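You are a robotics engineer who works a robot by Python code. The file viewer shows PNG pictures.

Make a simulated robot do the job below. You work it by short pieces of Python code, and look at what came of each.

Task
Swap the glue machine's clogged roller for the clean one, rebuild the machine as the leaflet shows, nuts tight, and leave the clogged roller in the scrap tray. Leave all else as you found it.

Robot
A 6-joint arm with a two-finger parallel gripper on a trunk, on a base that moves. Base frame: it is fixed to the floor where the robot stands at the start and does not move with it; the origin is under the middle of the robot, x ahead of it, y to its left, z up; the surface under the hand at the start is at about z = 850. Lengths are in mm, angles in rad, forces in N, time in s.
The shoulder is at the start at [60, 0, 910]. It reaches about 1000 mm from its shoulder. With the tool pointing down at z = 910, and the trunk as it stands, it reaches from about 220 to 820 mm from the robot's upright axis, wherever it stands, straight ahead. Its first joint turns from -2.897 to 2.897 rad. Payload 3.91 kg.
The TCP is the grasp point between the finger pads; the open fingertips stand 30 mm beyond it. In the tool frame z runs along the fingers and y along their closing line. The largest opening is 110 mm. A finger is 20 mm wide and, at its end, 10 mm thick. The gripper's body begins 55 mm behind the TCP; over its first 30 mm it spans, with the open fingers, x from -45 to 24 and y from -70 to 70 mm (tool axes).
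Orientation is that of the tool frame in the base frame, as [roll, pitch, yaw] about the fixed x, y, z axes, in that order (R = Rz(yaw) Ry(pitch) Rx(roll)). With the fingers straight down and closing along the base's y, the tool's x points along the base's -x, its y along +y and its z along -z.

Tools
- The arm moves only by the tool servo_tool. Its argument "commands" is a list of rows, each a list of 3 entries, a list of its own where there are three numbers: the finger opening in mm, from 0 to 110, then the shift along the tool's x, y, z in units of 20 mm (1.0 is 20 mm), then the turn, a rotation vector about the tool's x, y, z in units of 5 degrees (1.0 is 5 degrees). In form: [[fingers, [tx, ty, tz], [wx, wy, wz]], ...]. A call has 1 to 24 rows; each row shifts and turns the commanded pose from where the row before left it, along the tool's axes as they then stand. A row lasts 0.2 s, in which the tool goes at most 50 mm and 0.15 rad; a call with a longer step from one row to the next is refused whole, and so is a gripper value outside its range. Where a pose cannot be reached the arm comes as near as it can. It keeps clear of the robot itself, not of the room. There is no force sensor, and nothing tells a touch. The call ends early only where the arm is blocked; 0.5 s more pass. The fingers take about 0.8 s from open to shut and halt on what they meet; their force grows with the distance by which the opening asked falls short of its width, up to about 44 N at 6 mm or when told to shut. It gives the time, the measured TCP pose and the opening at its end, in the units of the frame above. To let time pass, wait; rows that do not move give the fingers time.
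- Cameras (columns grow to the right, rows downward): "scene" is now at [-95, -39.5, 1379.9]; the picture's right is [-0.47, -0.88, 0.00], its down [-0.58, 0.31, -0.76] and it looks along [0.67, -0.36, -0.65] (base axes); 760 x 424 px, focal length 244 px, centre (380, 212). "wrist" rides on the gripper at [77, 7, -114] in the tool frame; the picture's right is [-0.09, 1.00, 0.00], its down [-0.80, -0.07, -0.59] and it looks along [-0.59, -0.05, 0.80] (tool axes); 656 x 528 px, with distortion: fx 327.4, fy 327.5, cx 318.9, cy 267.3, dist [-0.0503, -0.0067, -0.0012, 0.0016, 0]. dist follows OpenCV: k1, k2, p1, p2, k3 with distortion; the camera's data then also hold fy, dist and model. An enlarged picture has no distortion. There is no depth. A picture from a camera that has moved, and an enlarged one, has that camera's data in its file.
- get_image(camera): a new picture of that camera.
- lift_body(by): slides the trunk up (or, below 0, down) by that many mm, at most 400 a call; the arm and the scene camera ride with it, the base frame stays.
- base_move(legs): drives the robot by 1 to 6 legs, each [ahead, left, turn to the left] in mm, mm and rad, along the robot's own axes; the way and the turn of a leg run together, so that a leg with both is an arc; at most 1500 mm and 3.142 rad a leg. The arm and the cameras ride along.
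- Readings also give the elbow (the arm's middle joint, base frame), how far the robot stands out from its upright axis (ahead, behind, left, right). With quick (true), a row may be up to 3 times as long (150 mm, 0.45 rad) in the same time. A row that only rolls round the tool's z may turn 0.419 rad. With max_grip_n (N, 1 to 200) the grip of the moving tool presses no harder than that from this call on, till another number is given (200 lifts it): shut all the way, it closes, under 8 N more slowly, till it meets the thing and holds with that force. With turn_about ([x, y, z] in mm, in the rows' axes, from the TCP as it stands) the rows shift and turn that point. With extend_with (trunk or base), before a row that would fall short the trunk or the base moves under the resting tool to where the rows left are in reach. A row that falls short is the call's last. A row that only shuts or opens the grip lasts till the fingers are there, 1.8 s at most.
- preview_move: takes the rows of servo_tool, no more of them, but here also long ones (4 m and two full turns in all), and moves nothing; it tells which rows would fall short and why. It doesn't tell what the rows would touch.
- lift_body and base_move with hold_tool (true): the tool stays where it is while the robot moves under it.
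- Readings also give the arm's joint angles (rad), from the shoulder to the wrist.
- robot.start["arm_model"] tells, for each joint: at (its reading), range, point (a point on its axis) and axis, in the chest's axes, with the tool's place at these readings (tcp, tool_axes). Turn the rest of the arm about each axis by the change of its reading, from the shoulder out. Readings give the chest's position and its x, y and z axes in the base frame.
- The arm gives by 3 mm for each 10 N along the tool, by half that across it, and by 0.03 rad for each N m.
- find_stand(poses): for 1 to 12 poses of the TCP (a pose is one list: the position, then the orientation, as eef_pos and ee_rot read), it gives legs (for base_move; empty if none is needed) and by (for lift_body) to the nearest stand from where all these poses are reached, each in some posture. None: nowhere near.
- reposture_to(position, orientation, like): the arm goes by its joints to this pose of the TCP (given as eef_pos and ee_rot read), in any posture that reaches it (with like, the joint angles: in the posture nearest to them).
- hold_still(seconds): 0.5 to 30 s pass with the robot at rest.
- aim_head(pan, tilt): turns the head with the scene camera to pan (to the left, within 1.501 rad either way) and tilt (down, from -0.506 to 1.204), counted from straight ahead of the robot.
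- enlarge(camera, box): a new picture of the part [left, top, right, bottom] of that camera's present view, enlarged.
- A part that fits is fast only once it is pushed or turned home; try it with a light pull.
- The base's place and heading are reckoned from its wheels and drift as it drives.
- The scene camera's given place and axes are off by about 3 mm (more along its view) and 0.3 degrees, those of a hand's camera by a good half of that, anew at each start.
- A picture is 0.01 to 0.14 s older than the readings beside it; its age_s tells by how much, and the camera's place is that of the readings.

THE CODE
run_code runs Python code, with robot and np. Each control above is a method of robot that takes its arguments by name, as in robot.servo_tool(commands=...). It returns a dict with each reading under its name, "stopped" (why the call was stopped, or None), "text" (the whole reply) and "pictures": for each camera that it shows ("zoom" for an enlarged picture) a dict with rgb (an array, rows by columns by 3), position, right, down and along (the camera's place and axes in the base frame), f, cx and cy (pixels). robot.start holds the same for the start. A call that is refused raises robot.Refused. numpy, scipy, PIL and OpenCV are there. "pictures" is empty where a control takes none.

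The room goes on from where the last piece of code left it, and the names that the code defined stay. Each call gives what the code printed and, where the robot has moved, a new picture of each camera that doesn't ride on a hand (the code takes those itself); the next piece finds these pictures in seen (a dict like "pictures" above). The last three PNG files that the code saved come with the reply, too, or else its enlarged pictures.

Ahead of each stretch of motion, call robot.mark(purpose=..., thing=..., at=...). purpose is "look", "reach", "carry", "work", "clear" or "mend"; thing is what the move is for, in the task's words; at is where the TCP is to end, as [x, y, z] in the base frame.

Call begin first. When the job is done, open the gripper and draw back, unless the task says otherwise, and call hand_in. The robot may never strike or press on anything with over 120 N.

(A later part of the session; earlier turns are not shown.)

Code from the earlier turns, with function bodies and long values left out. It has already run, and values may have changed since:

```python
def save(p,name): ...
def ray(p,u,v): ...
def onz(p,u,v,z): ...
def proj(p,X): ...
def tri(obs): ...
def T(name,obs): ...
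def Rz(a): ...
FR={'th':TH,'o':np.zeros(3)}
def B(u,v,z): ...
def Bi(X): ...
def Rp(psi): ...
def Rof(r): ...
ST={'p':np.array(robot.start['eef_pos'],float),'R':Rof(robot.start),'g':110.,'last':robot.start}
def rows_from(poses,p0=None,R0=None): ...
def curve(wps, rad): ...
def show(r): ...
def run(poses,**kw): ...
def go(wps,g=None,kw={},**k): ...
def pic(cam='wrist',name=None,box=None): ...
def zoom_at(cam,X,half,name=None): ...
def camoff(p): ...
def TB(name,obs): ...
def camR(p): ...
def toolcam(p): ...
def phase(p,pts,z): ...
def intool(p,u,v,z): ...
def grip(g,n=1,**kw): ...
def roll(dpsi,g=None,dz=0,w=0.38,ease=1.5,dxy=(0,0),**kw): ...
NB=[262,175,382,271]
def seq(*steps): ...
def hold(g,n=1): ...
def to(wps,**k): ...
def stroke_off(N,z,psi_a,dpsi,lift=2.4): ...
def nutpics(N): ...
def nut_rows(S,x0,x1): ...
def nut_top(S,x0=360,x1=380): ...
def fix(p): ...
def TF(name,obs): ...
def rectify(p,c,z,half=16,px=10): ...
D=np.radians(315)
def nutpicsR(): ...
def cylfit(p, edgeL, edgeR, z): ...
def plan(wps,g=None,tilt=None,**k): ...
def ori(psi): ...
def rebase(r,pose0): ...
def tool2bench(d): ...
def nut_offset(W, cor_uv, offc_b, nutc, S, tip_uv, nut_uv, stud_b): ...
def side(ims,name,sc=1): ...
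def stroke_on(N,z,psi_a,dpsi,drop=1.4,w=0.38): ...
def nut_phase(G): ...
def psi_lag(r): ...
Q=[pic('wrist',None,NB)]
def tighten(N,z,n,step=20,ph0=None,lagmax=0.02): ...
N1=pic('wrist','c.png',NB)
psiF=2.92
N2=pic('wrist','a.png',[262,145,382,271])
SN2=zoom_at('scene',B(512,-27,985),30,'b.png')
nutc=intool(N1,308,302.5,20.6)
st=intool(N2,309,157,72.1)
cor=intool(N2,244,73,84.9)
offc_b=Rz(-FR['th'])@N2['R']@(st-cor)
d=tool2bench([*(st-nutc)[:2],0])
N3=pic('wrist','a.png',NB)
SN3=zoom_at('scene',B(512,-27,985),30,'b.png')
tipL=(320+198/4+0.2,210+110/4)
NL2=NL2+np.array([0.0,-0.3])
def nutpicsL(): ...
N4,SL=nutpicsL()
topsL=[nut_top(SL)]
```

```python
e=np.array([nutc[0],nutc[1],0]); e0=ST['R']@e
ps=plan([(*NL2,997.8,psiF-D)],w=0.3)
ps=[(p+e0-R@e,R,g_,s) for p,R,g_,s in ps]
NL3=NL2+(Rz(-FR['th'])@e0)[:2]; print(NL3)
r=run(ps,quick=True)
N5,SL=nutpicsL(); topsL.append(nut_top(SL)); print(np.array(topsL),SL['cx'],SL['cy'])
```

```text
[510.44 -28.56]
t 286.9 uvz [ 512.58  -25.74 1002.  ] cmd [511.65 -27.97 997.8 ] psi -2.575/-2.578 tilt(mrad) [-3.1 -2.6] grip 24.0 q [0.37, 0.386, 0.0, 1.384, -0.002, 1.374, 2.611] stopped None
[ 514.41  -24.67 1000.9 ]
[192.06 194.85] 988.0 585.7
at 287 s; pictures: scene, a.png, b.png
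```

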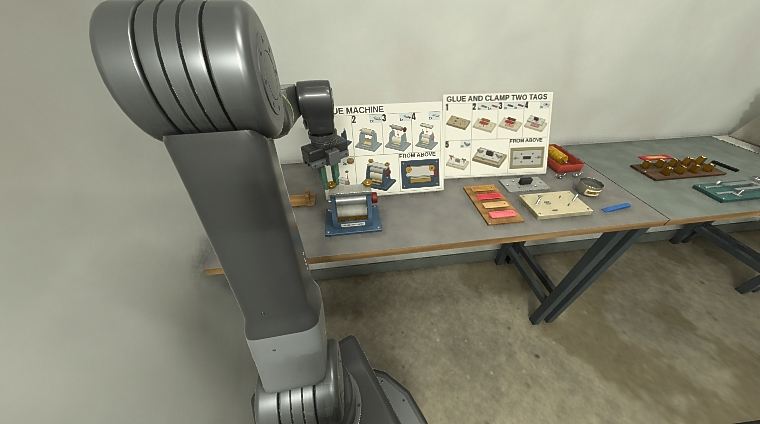

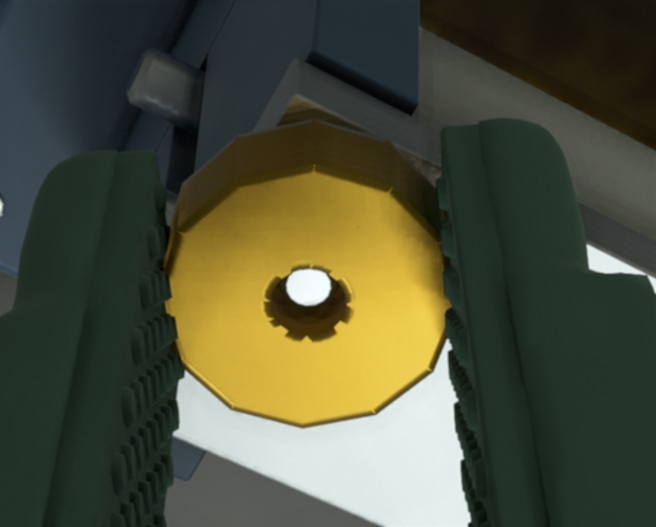

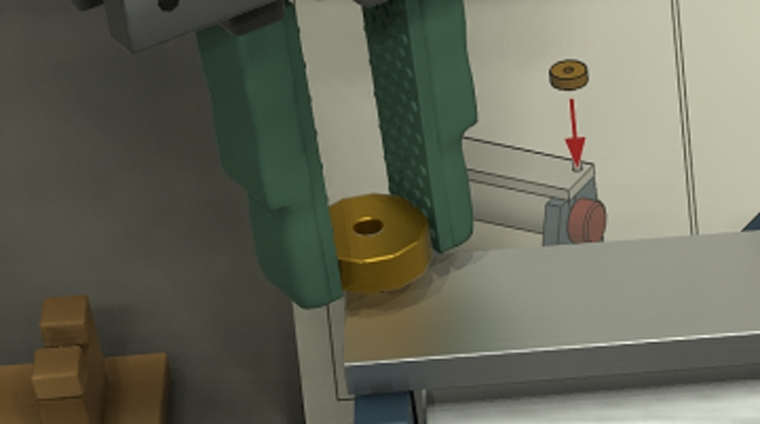

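```python
NL3=np.array([510.6,-28.5])
for z in (998.8,997.8,996.7):
    r=stroke_on(NL3,z,psiF,D,drop=1.2)
    N6,SL=nutpicsL(); topsL.append(nut_top(SL)); print(np.array(topsL),SL['cx'],SL['cy'],psi_lag(r))
    if r['stopped'] or topsL[-1]-topsL[-2]<1.8: break
```

```text
t 291.2 uvz [ 510.49  -27.21 1001.5 ] cmd [510.6 -28.5 998.8] psi 2.917/2.920 tilt(mrad) [-0.4 -1.6] grip 24.0 q [0.372, 0.38, 0.0, 1.393, -0.003, 1.368, -2.882] stopped None
t 294.8 uvz [ 511.92  -27.23 1000.3 ] cmd [510.6 -28.5 997.6] psi -2.581/-2.578 tilt(mrad) [-1.4 -1.6] grip 24.0 q [0.372, 0.382, 0.0, 1.393, -0.003, 1.368, 2.62] stopped None
[512.38 -26.99 998.5 ]
[192.06 194.85 198.33] 988.0 585.7 -0.00341714783300473
t 298.9 uvz [511.11 -26.39 999.4 ] cmd [510.6 -28.5 997.8] psi 2.913/2.920 tilt(mrad) [-4.5 -1.6] grip 24.0 q [0.372, 0.382, 0.0, 1.395, -0.003, 1.367, -2.876] stopped None
t 302.5 uvz [510.81 -27.18 997.8 ] cmd [510.6 -28.5 996.6] psi -2.587/-2.578 tilt(mrad) [-5.6 -0.4] grip 24.0 q [0.372, 0.386, 0.0, 1.395, -0.002, 1.367, 2.621] stopped None
[513.47 -26.51 997.7 ]
[192.06 194.85 198.33 201.38] 988.0 585.7 -0.009417147833004513
t 306.6 uvz [512.11 -27.15 997.2 ] cmd [510.6 -28.5 996.7] psi 2.914/2.920 tilt(mrad) [-1.5 -6.4] grip 24.0 q [0.37, 0.386, 0.0, 1.398, -0.007, 1.36, -2.876] stopped None
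t 310.2 uvz [512.72 -25.57 996.8 ] cmd [510.6 -28.5 995.5] psi -2.583/-2.578 tilt(mrad) [-5.4 -2.7] grip 24.0 q [0.372, 0.387, 0.0, 1.398, -0.002, 1.36, 2.62] stopped None
[514.19 -27.39 995.9 ]
[192.06 194.85 198.33 201.38 205.  ] 988.0 585.7 -0.005417147833004954
at 310 s; pictures: scene, a.png, b.png
```

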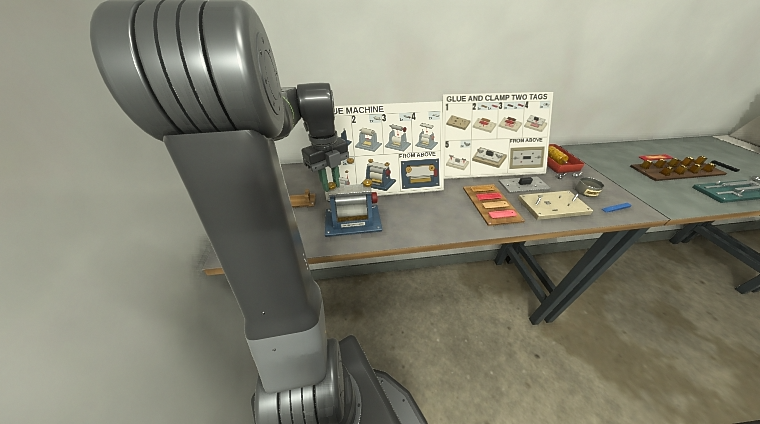

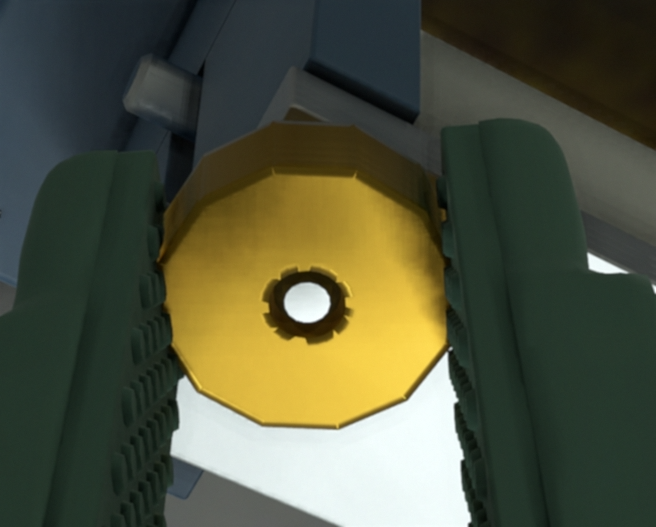

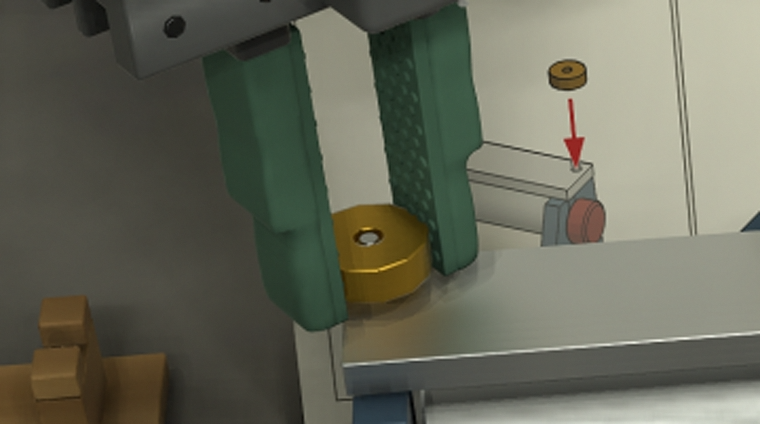

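```python
NL3=np.array([510.9,-28.5])
r=run(seq(hold(35),to([(*NL3,996.9,psiF)],w=0.42,ease=1.2),hold(0)),quick=True)
Q.append(pic('wrist',None,NB)); ph0=nut_phase(Q[-1]); print(ph0,psi_lag(r))
r=run(seq(to([(*NL3,996.2,psiF-np.radians(225))],w=0.33,ease=2)),quick=True); Q.append(pic('wrist',None,NB)); print(psi_lag(r),nut_phase(Q[-1]))
if psi_lag(r)<0.012: r=tighten(NL3,996.1,4,27.3,ph0,lagmax=0.016)
N7,SL=nutpicsL()
```

```text
t 314.5 uvz [511.27 -26.75 997.2 ] cmd [510.9 -28.5 996.9] psi 2.915/2.920 tilt(mrad) [-3.7 -2.8] grip 24.0 q [0.372, 0.386, 0.0, 1.398, -0.003, 1.361, -2.878] stopped None
-9.906671016717898 -0.0050189844355545965
t 317.8 uvz [511.62 -27.04 996.7 ] cmd [510.9 -28.5 996.2] psi -1.012/-1.007 tilt(mrad) [-3.6 -1.1] grip 24.0 q [0.372, 0.387, 0.0, 1.398, -0.002, 1.361, 1.045] stopped None
-0.005213474627901782 -8.699287409850996
t 319.0 uvz [511.53 -27.08 996.7 ] cmd [510.9 -28.5 996.1] psi -1.482/-1.483 tilt(mrad) [-5.5 -1.5] grip 24.0 q [0.372, 0.386, 0.0, 1.398, -0.003, 1.361, 1.518] stopped None
0 lag 0.0013 phase -9.9
t 320.4 uvz [510.6  -26.72 995.5 ] cmd [510.9 -28.5 996.1] psi -1.960/-1.960 tilt(mrad) [-3.2 -6.3] grip 24.0 q [0.37, 0.386, 0.0, 1.4, -0.007, 1.358, 1.998] stopped None
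1 lag -0.0003 phase -10.2
t 321.7 uvz [510.51 -26.76 995.5 ] cmd [510.9 -28.5 996.1] psi -2.434/-2.436 tilt(mrad) [-2.1 -5.2] grip 24.0 q [0.372, 0.386, 0.0, 1.4, -0.003, 1.358, 2.47] stopped None
2 lag 0.0022 phase -10.1
t 323.0 uvz [510.51 -26.76 995.5 ] cmd [510.9 -28.5 996.1] psi -2.903/-2.913 tilt(mrad) [-3.7 -1.5] grip 24.0 q [0.372, 0.386, 0.0, 1.398, -0.002, 1.361, 2.937] stopped None
3 lag 0.0097 phase -7.5
[513.   -25.37 995.4 ]
at 323 s; pictures: scene, a.png, b.png
```

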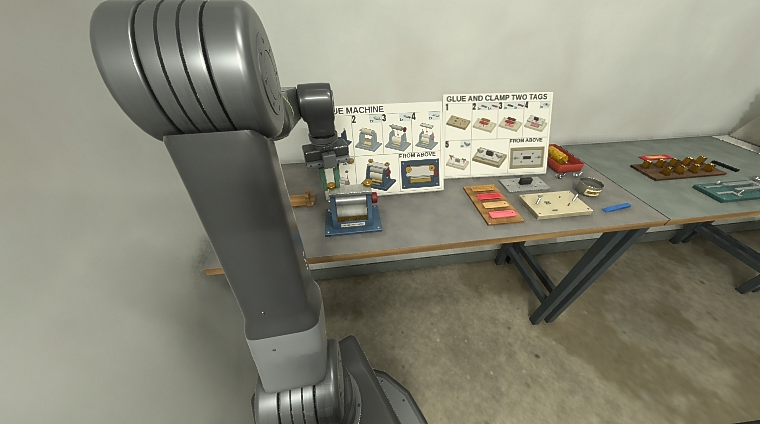

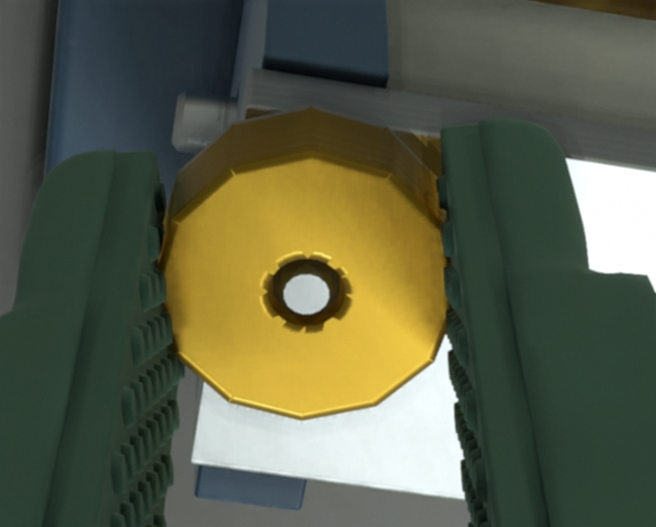

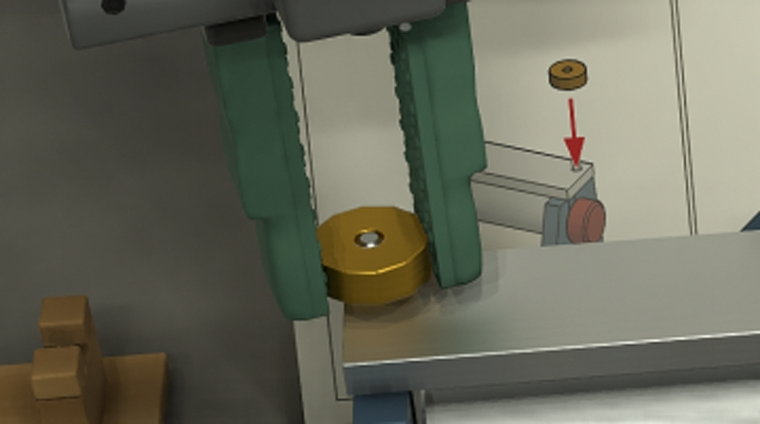

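```python
r=run(seq(hold(35),to([(*NL3,996.3,ST['psi']+np.radians(45.7))],w=0.3,ease=1.2),hold(0)),quick=True)
Q.append(pic('wrist',None,NB)); ph0=nut_phase(Q[-1]); print(ph0,psi_lag(r))
r=tighten(NL3,996.1,2,19,ph0,lagmax=0.016)
N8,SL=nutpicsL()
```

```text
t 325.1 uvz [510.46 -26.89 995.8 ] cmd [510.9 -28.5 996.3] psi -2.119/-2.115 tilt(mrad) [-3.3 -6.2] grip 24.0 q [0.37, 0.386, 0.0, 1.4, -0.007, 1.36, 2.157] stopped None
6.937482123025699 -0.003929399611501516
t 326.4 uvz [510.47 -26.67 995.8 ] cmd [510.9 -28.5 996.1] psi -2.439/-2.447 tilt(mrad) [-1.5 -6. ] grip 24.0 q [0.368, 0.384, 0.0, 1.401, -0.007, 1.356, 2.48] stopped None
0 lag 0.0077 phase 7.5
t 327.5 uvz [510.56 -26.63 995.7 ] cmd [510.9 -28.5 996.1] psi -2.761/-2.779 tilt(mrad) [-3.5 -7.4] grip 24.1 q [0.37, 0.386, 0.0, 1.398, -0.005, 1.361, 2.801] stopped None
1 lag 0.0173 phase 9.8
[512.49 -25.11 994.6 ]
at 328 s; pictures: scene, a.png, b.png
```

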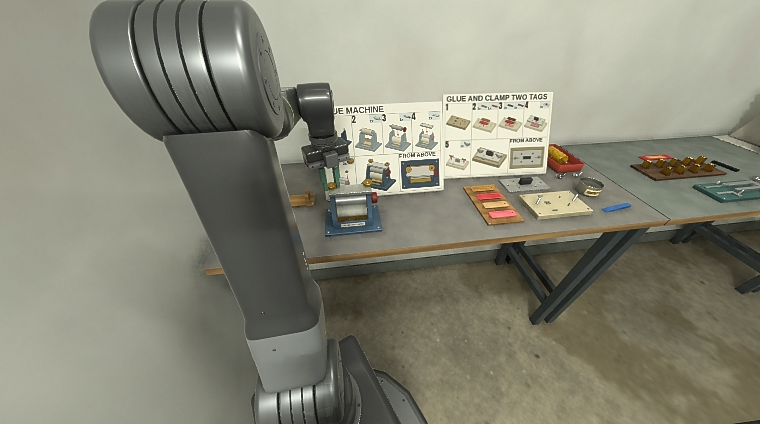

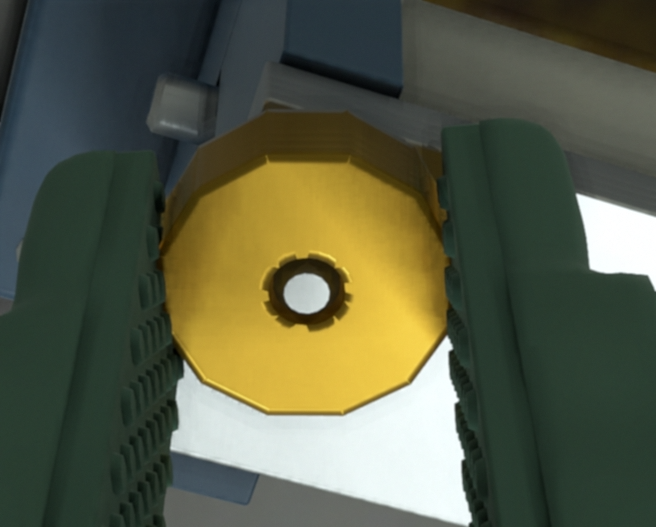

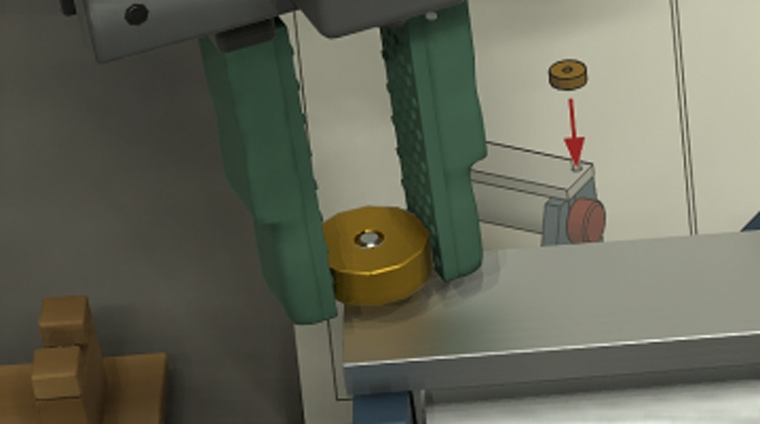

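```python
robot.mark(purpose='clear',thing='left nut',at=list(B(420,90,1110)))
r=run(seq(hold(42),to([(*NL3,1075,ST['psi']+0.2),(420,90,1110,-1.5)],g=110,v=40,w=0.14,rad=35,gspan=(0.35,1))))
zoom_at('scene',B(490,-79,925),50,'a.png')
zoom_at('scene',B(560,-700,870),125,'b.png')
pic('wrist','c.png')
```

```text
t 330.8 uvz [ 420.97   92.99 1110.6 ] cmd [ 420.   90. 1110.] psi -1.502/-1.500 tilt(mrad) [-2.3 -4.2] grip 110.1 q [0.042, 0.134, 0.0, 1.375, -0.005, 1.635, 1.868] stopped None
at 331 s; pictures: scene, a.png, b.png, c.png
```

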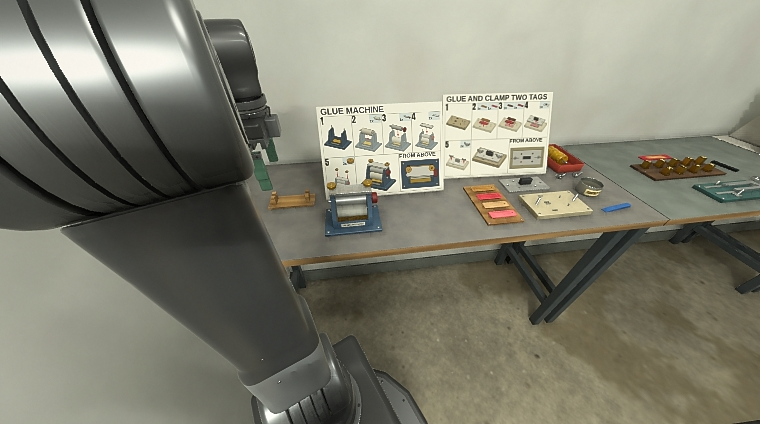

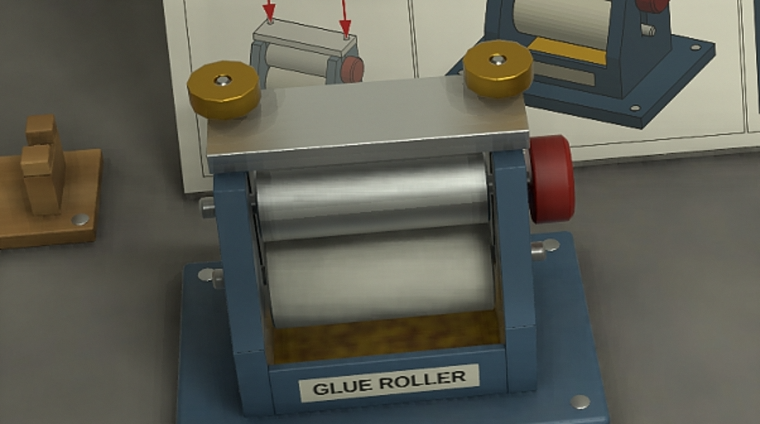

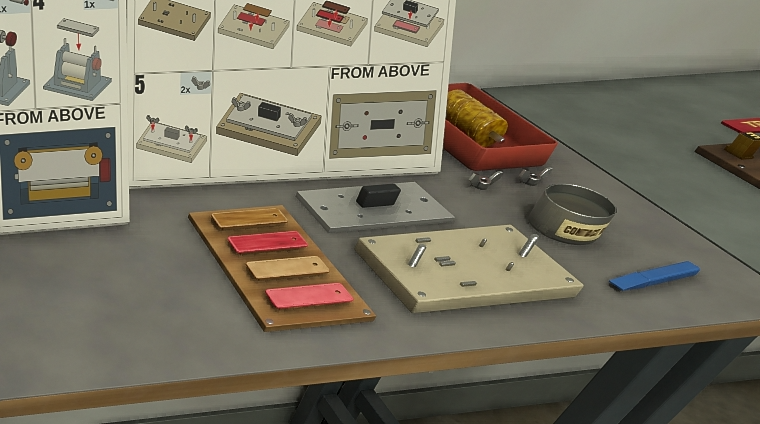

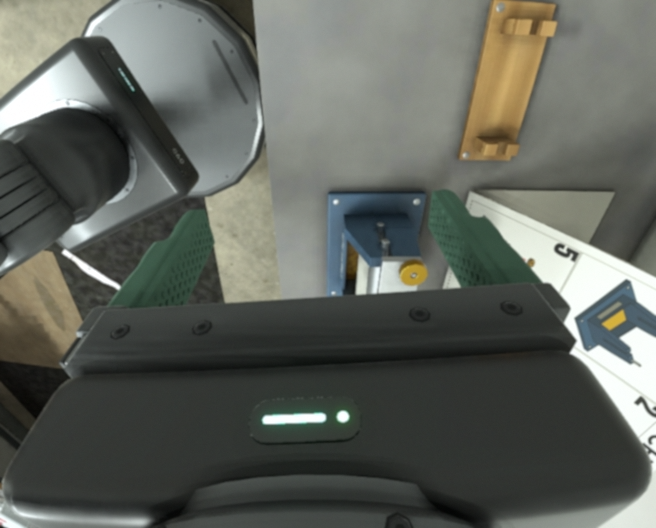

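Request:
hand_in()

```text
Handed in.
```

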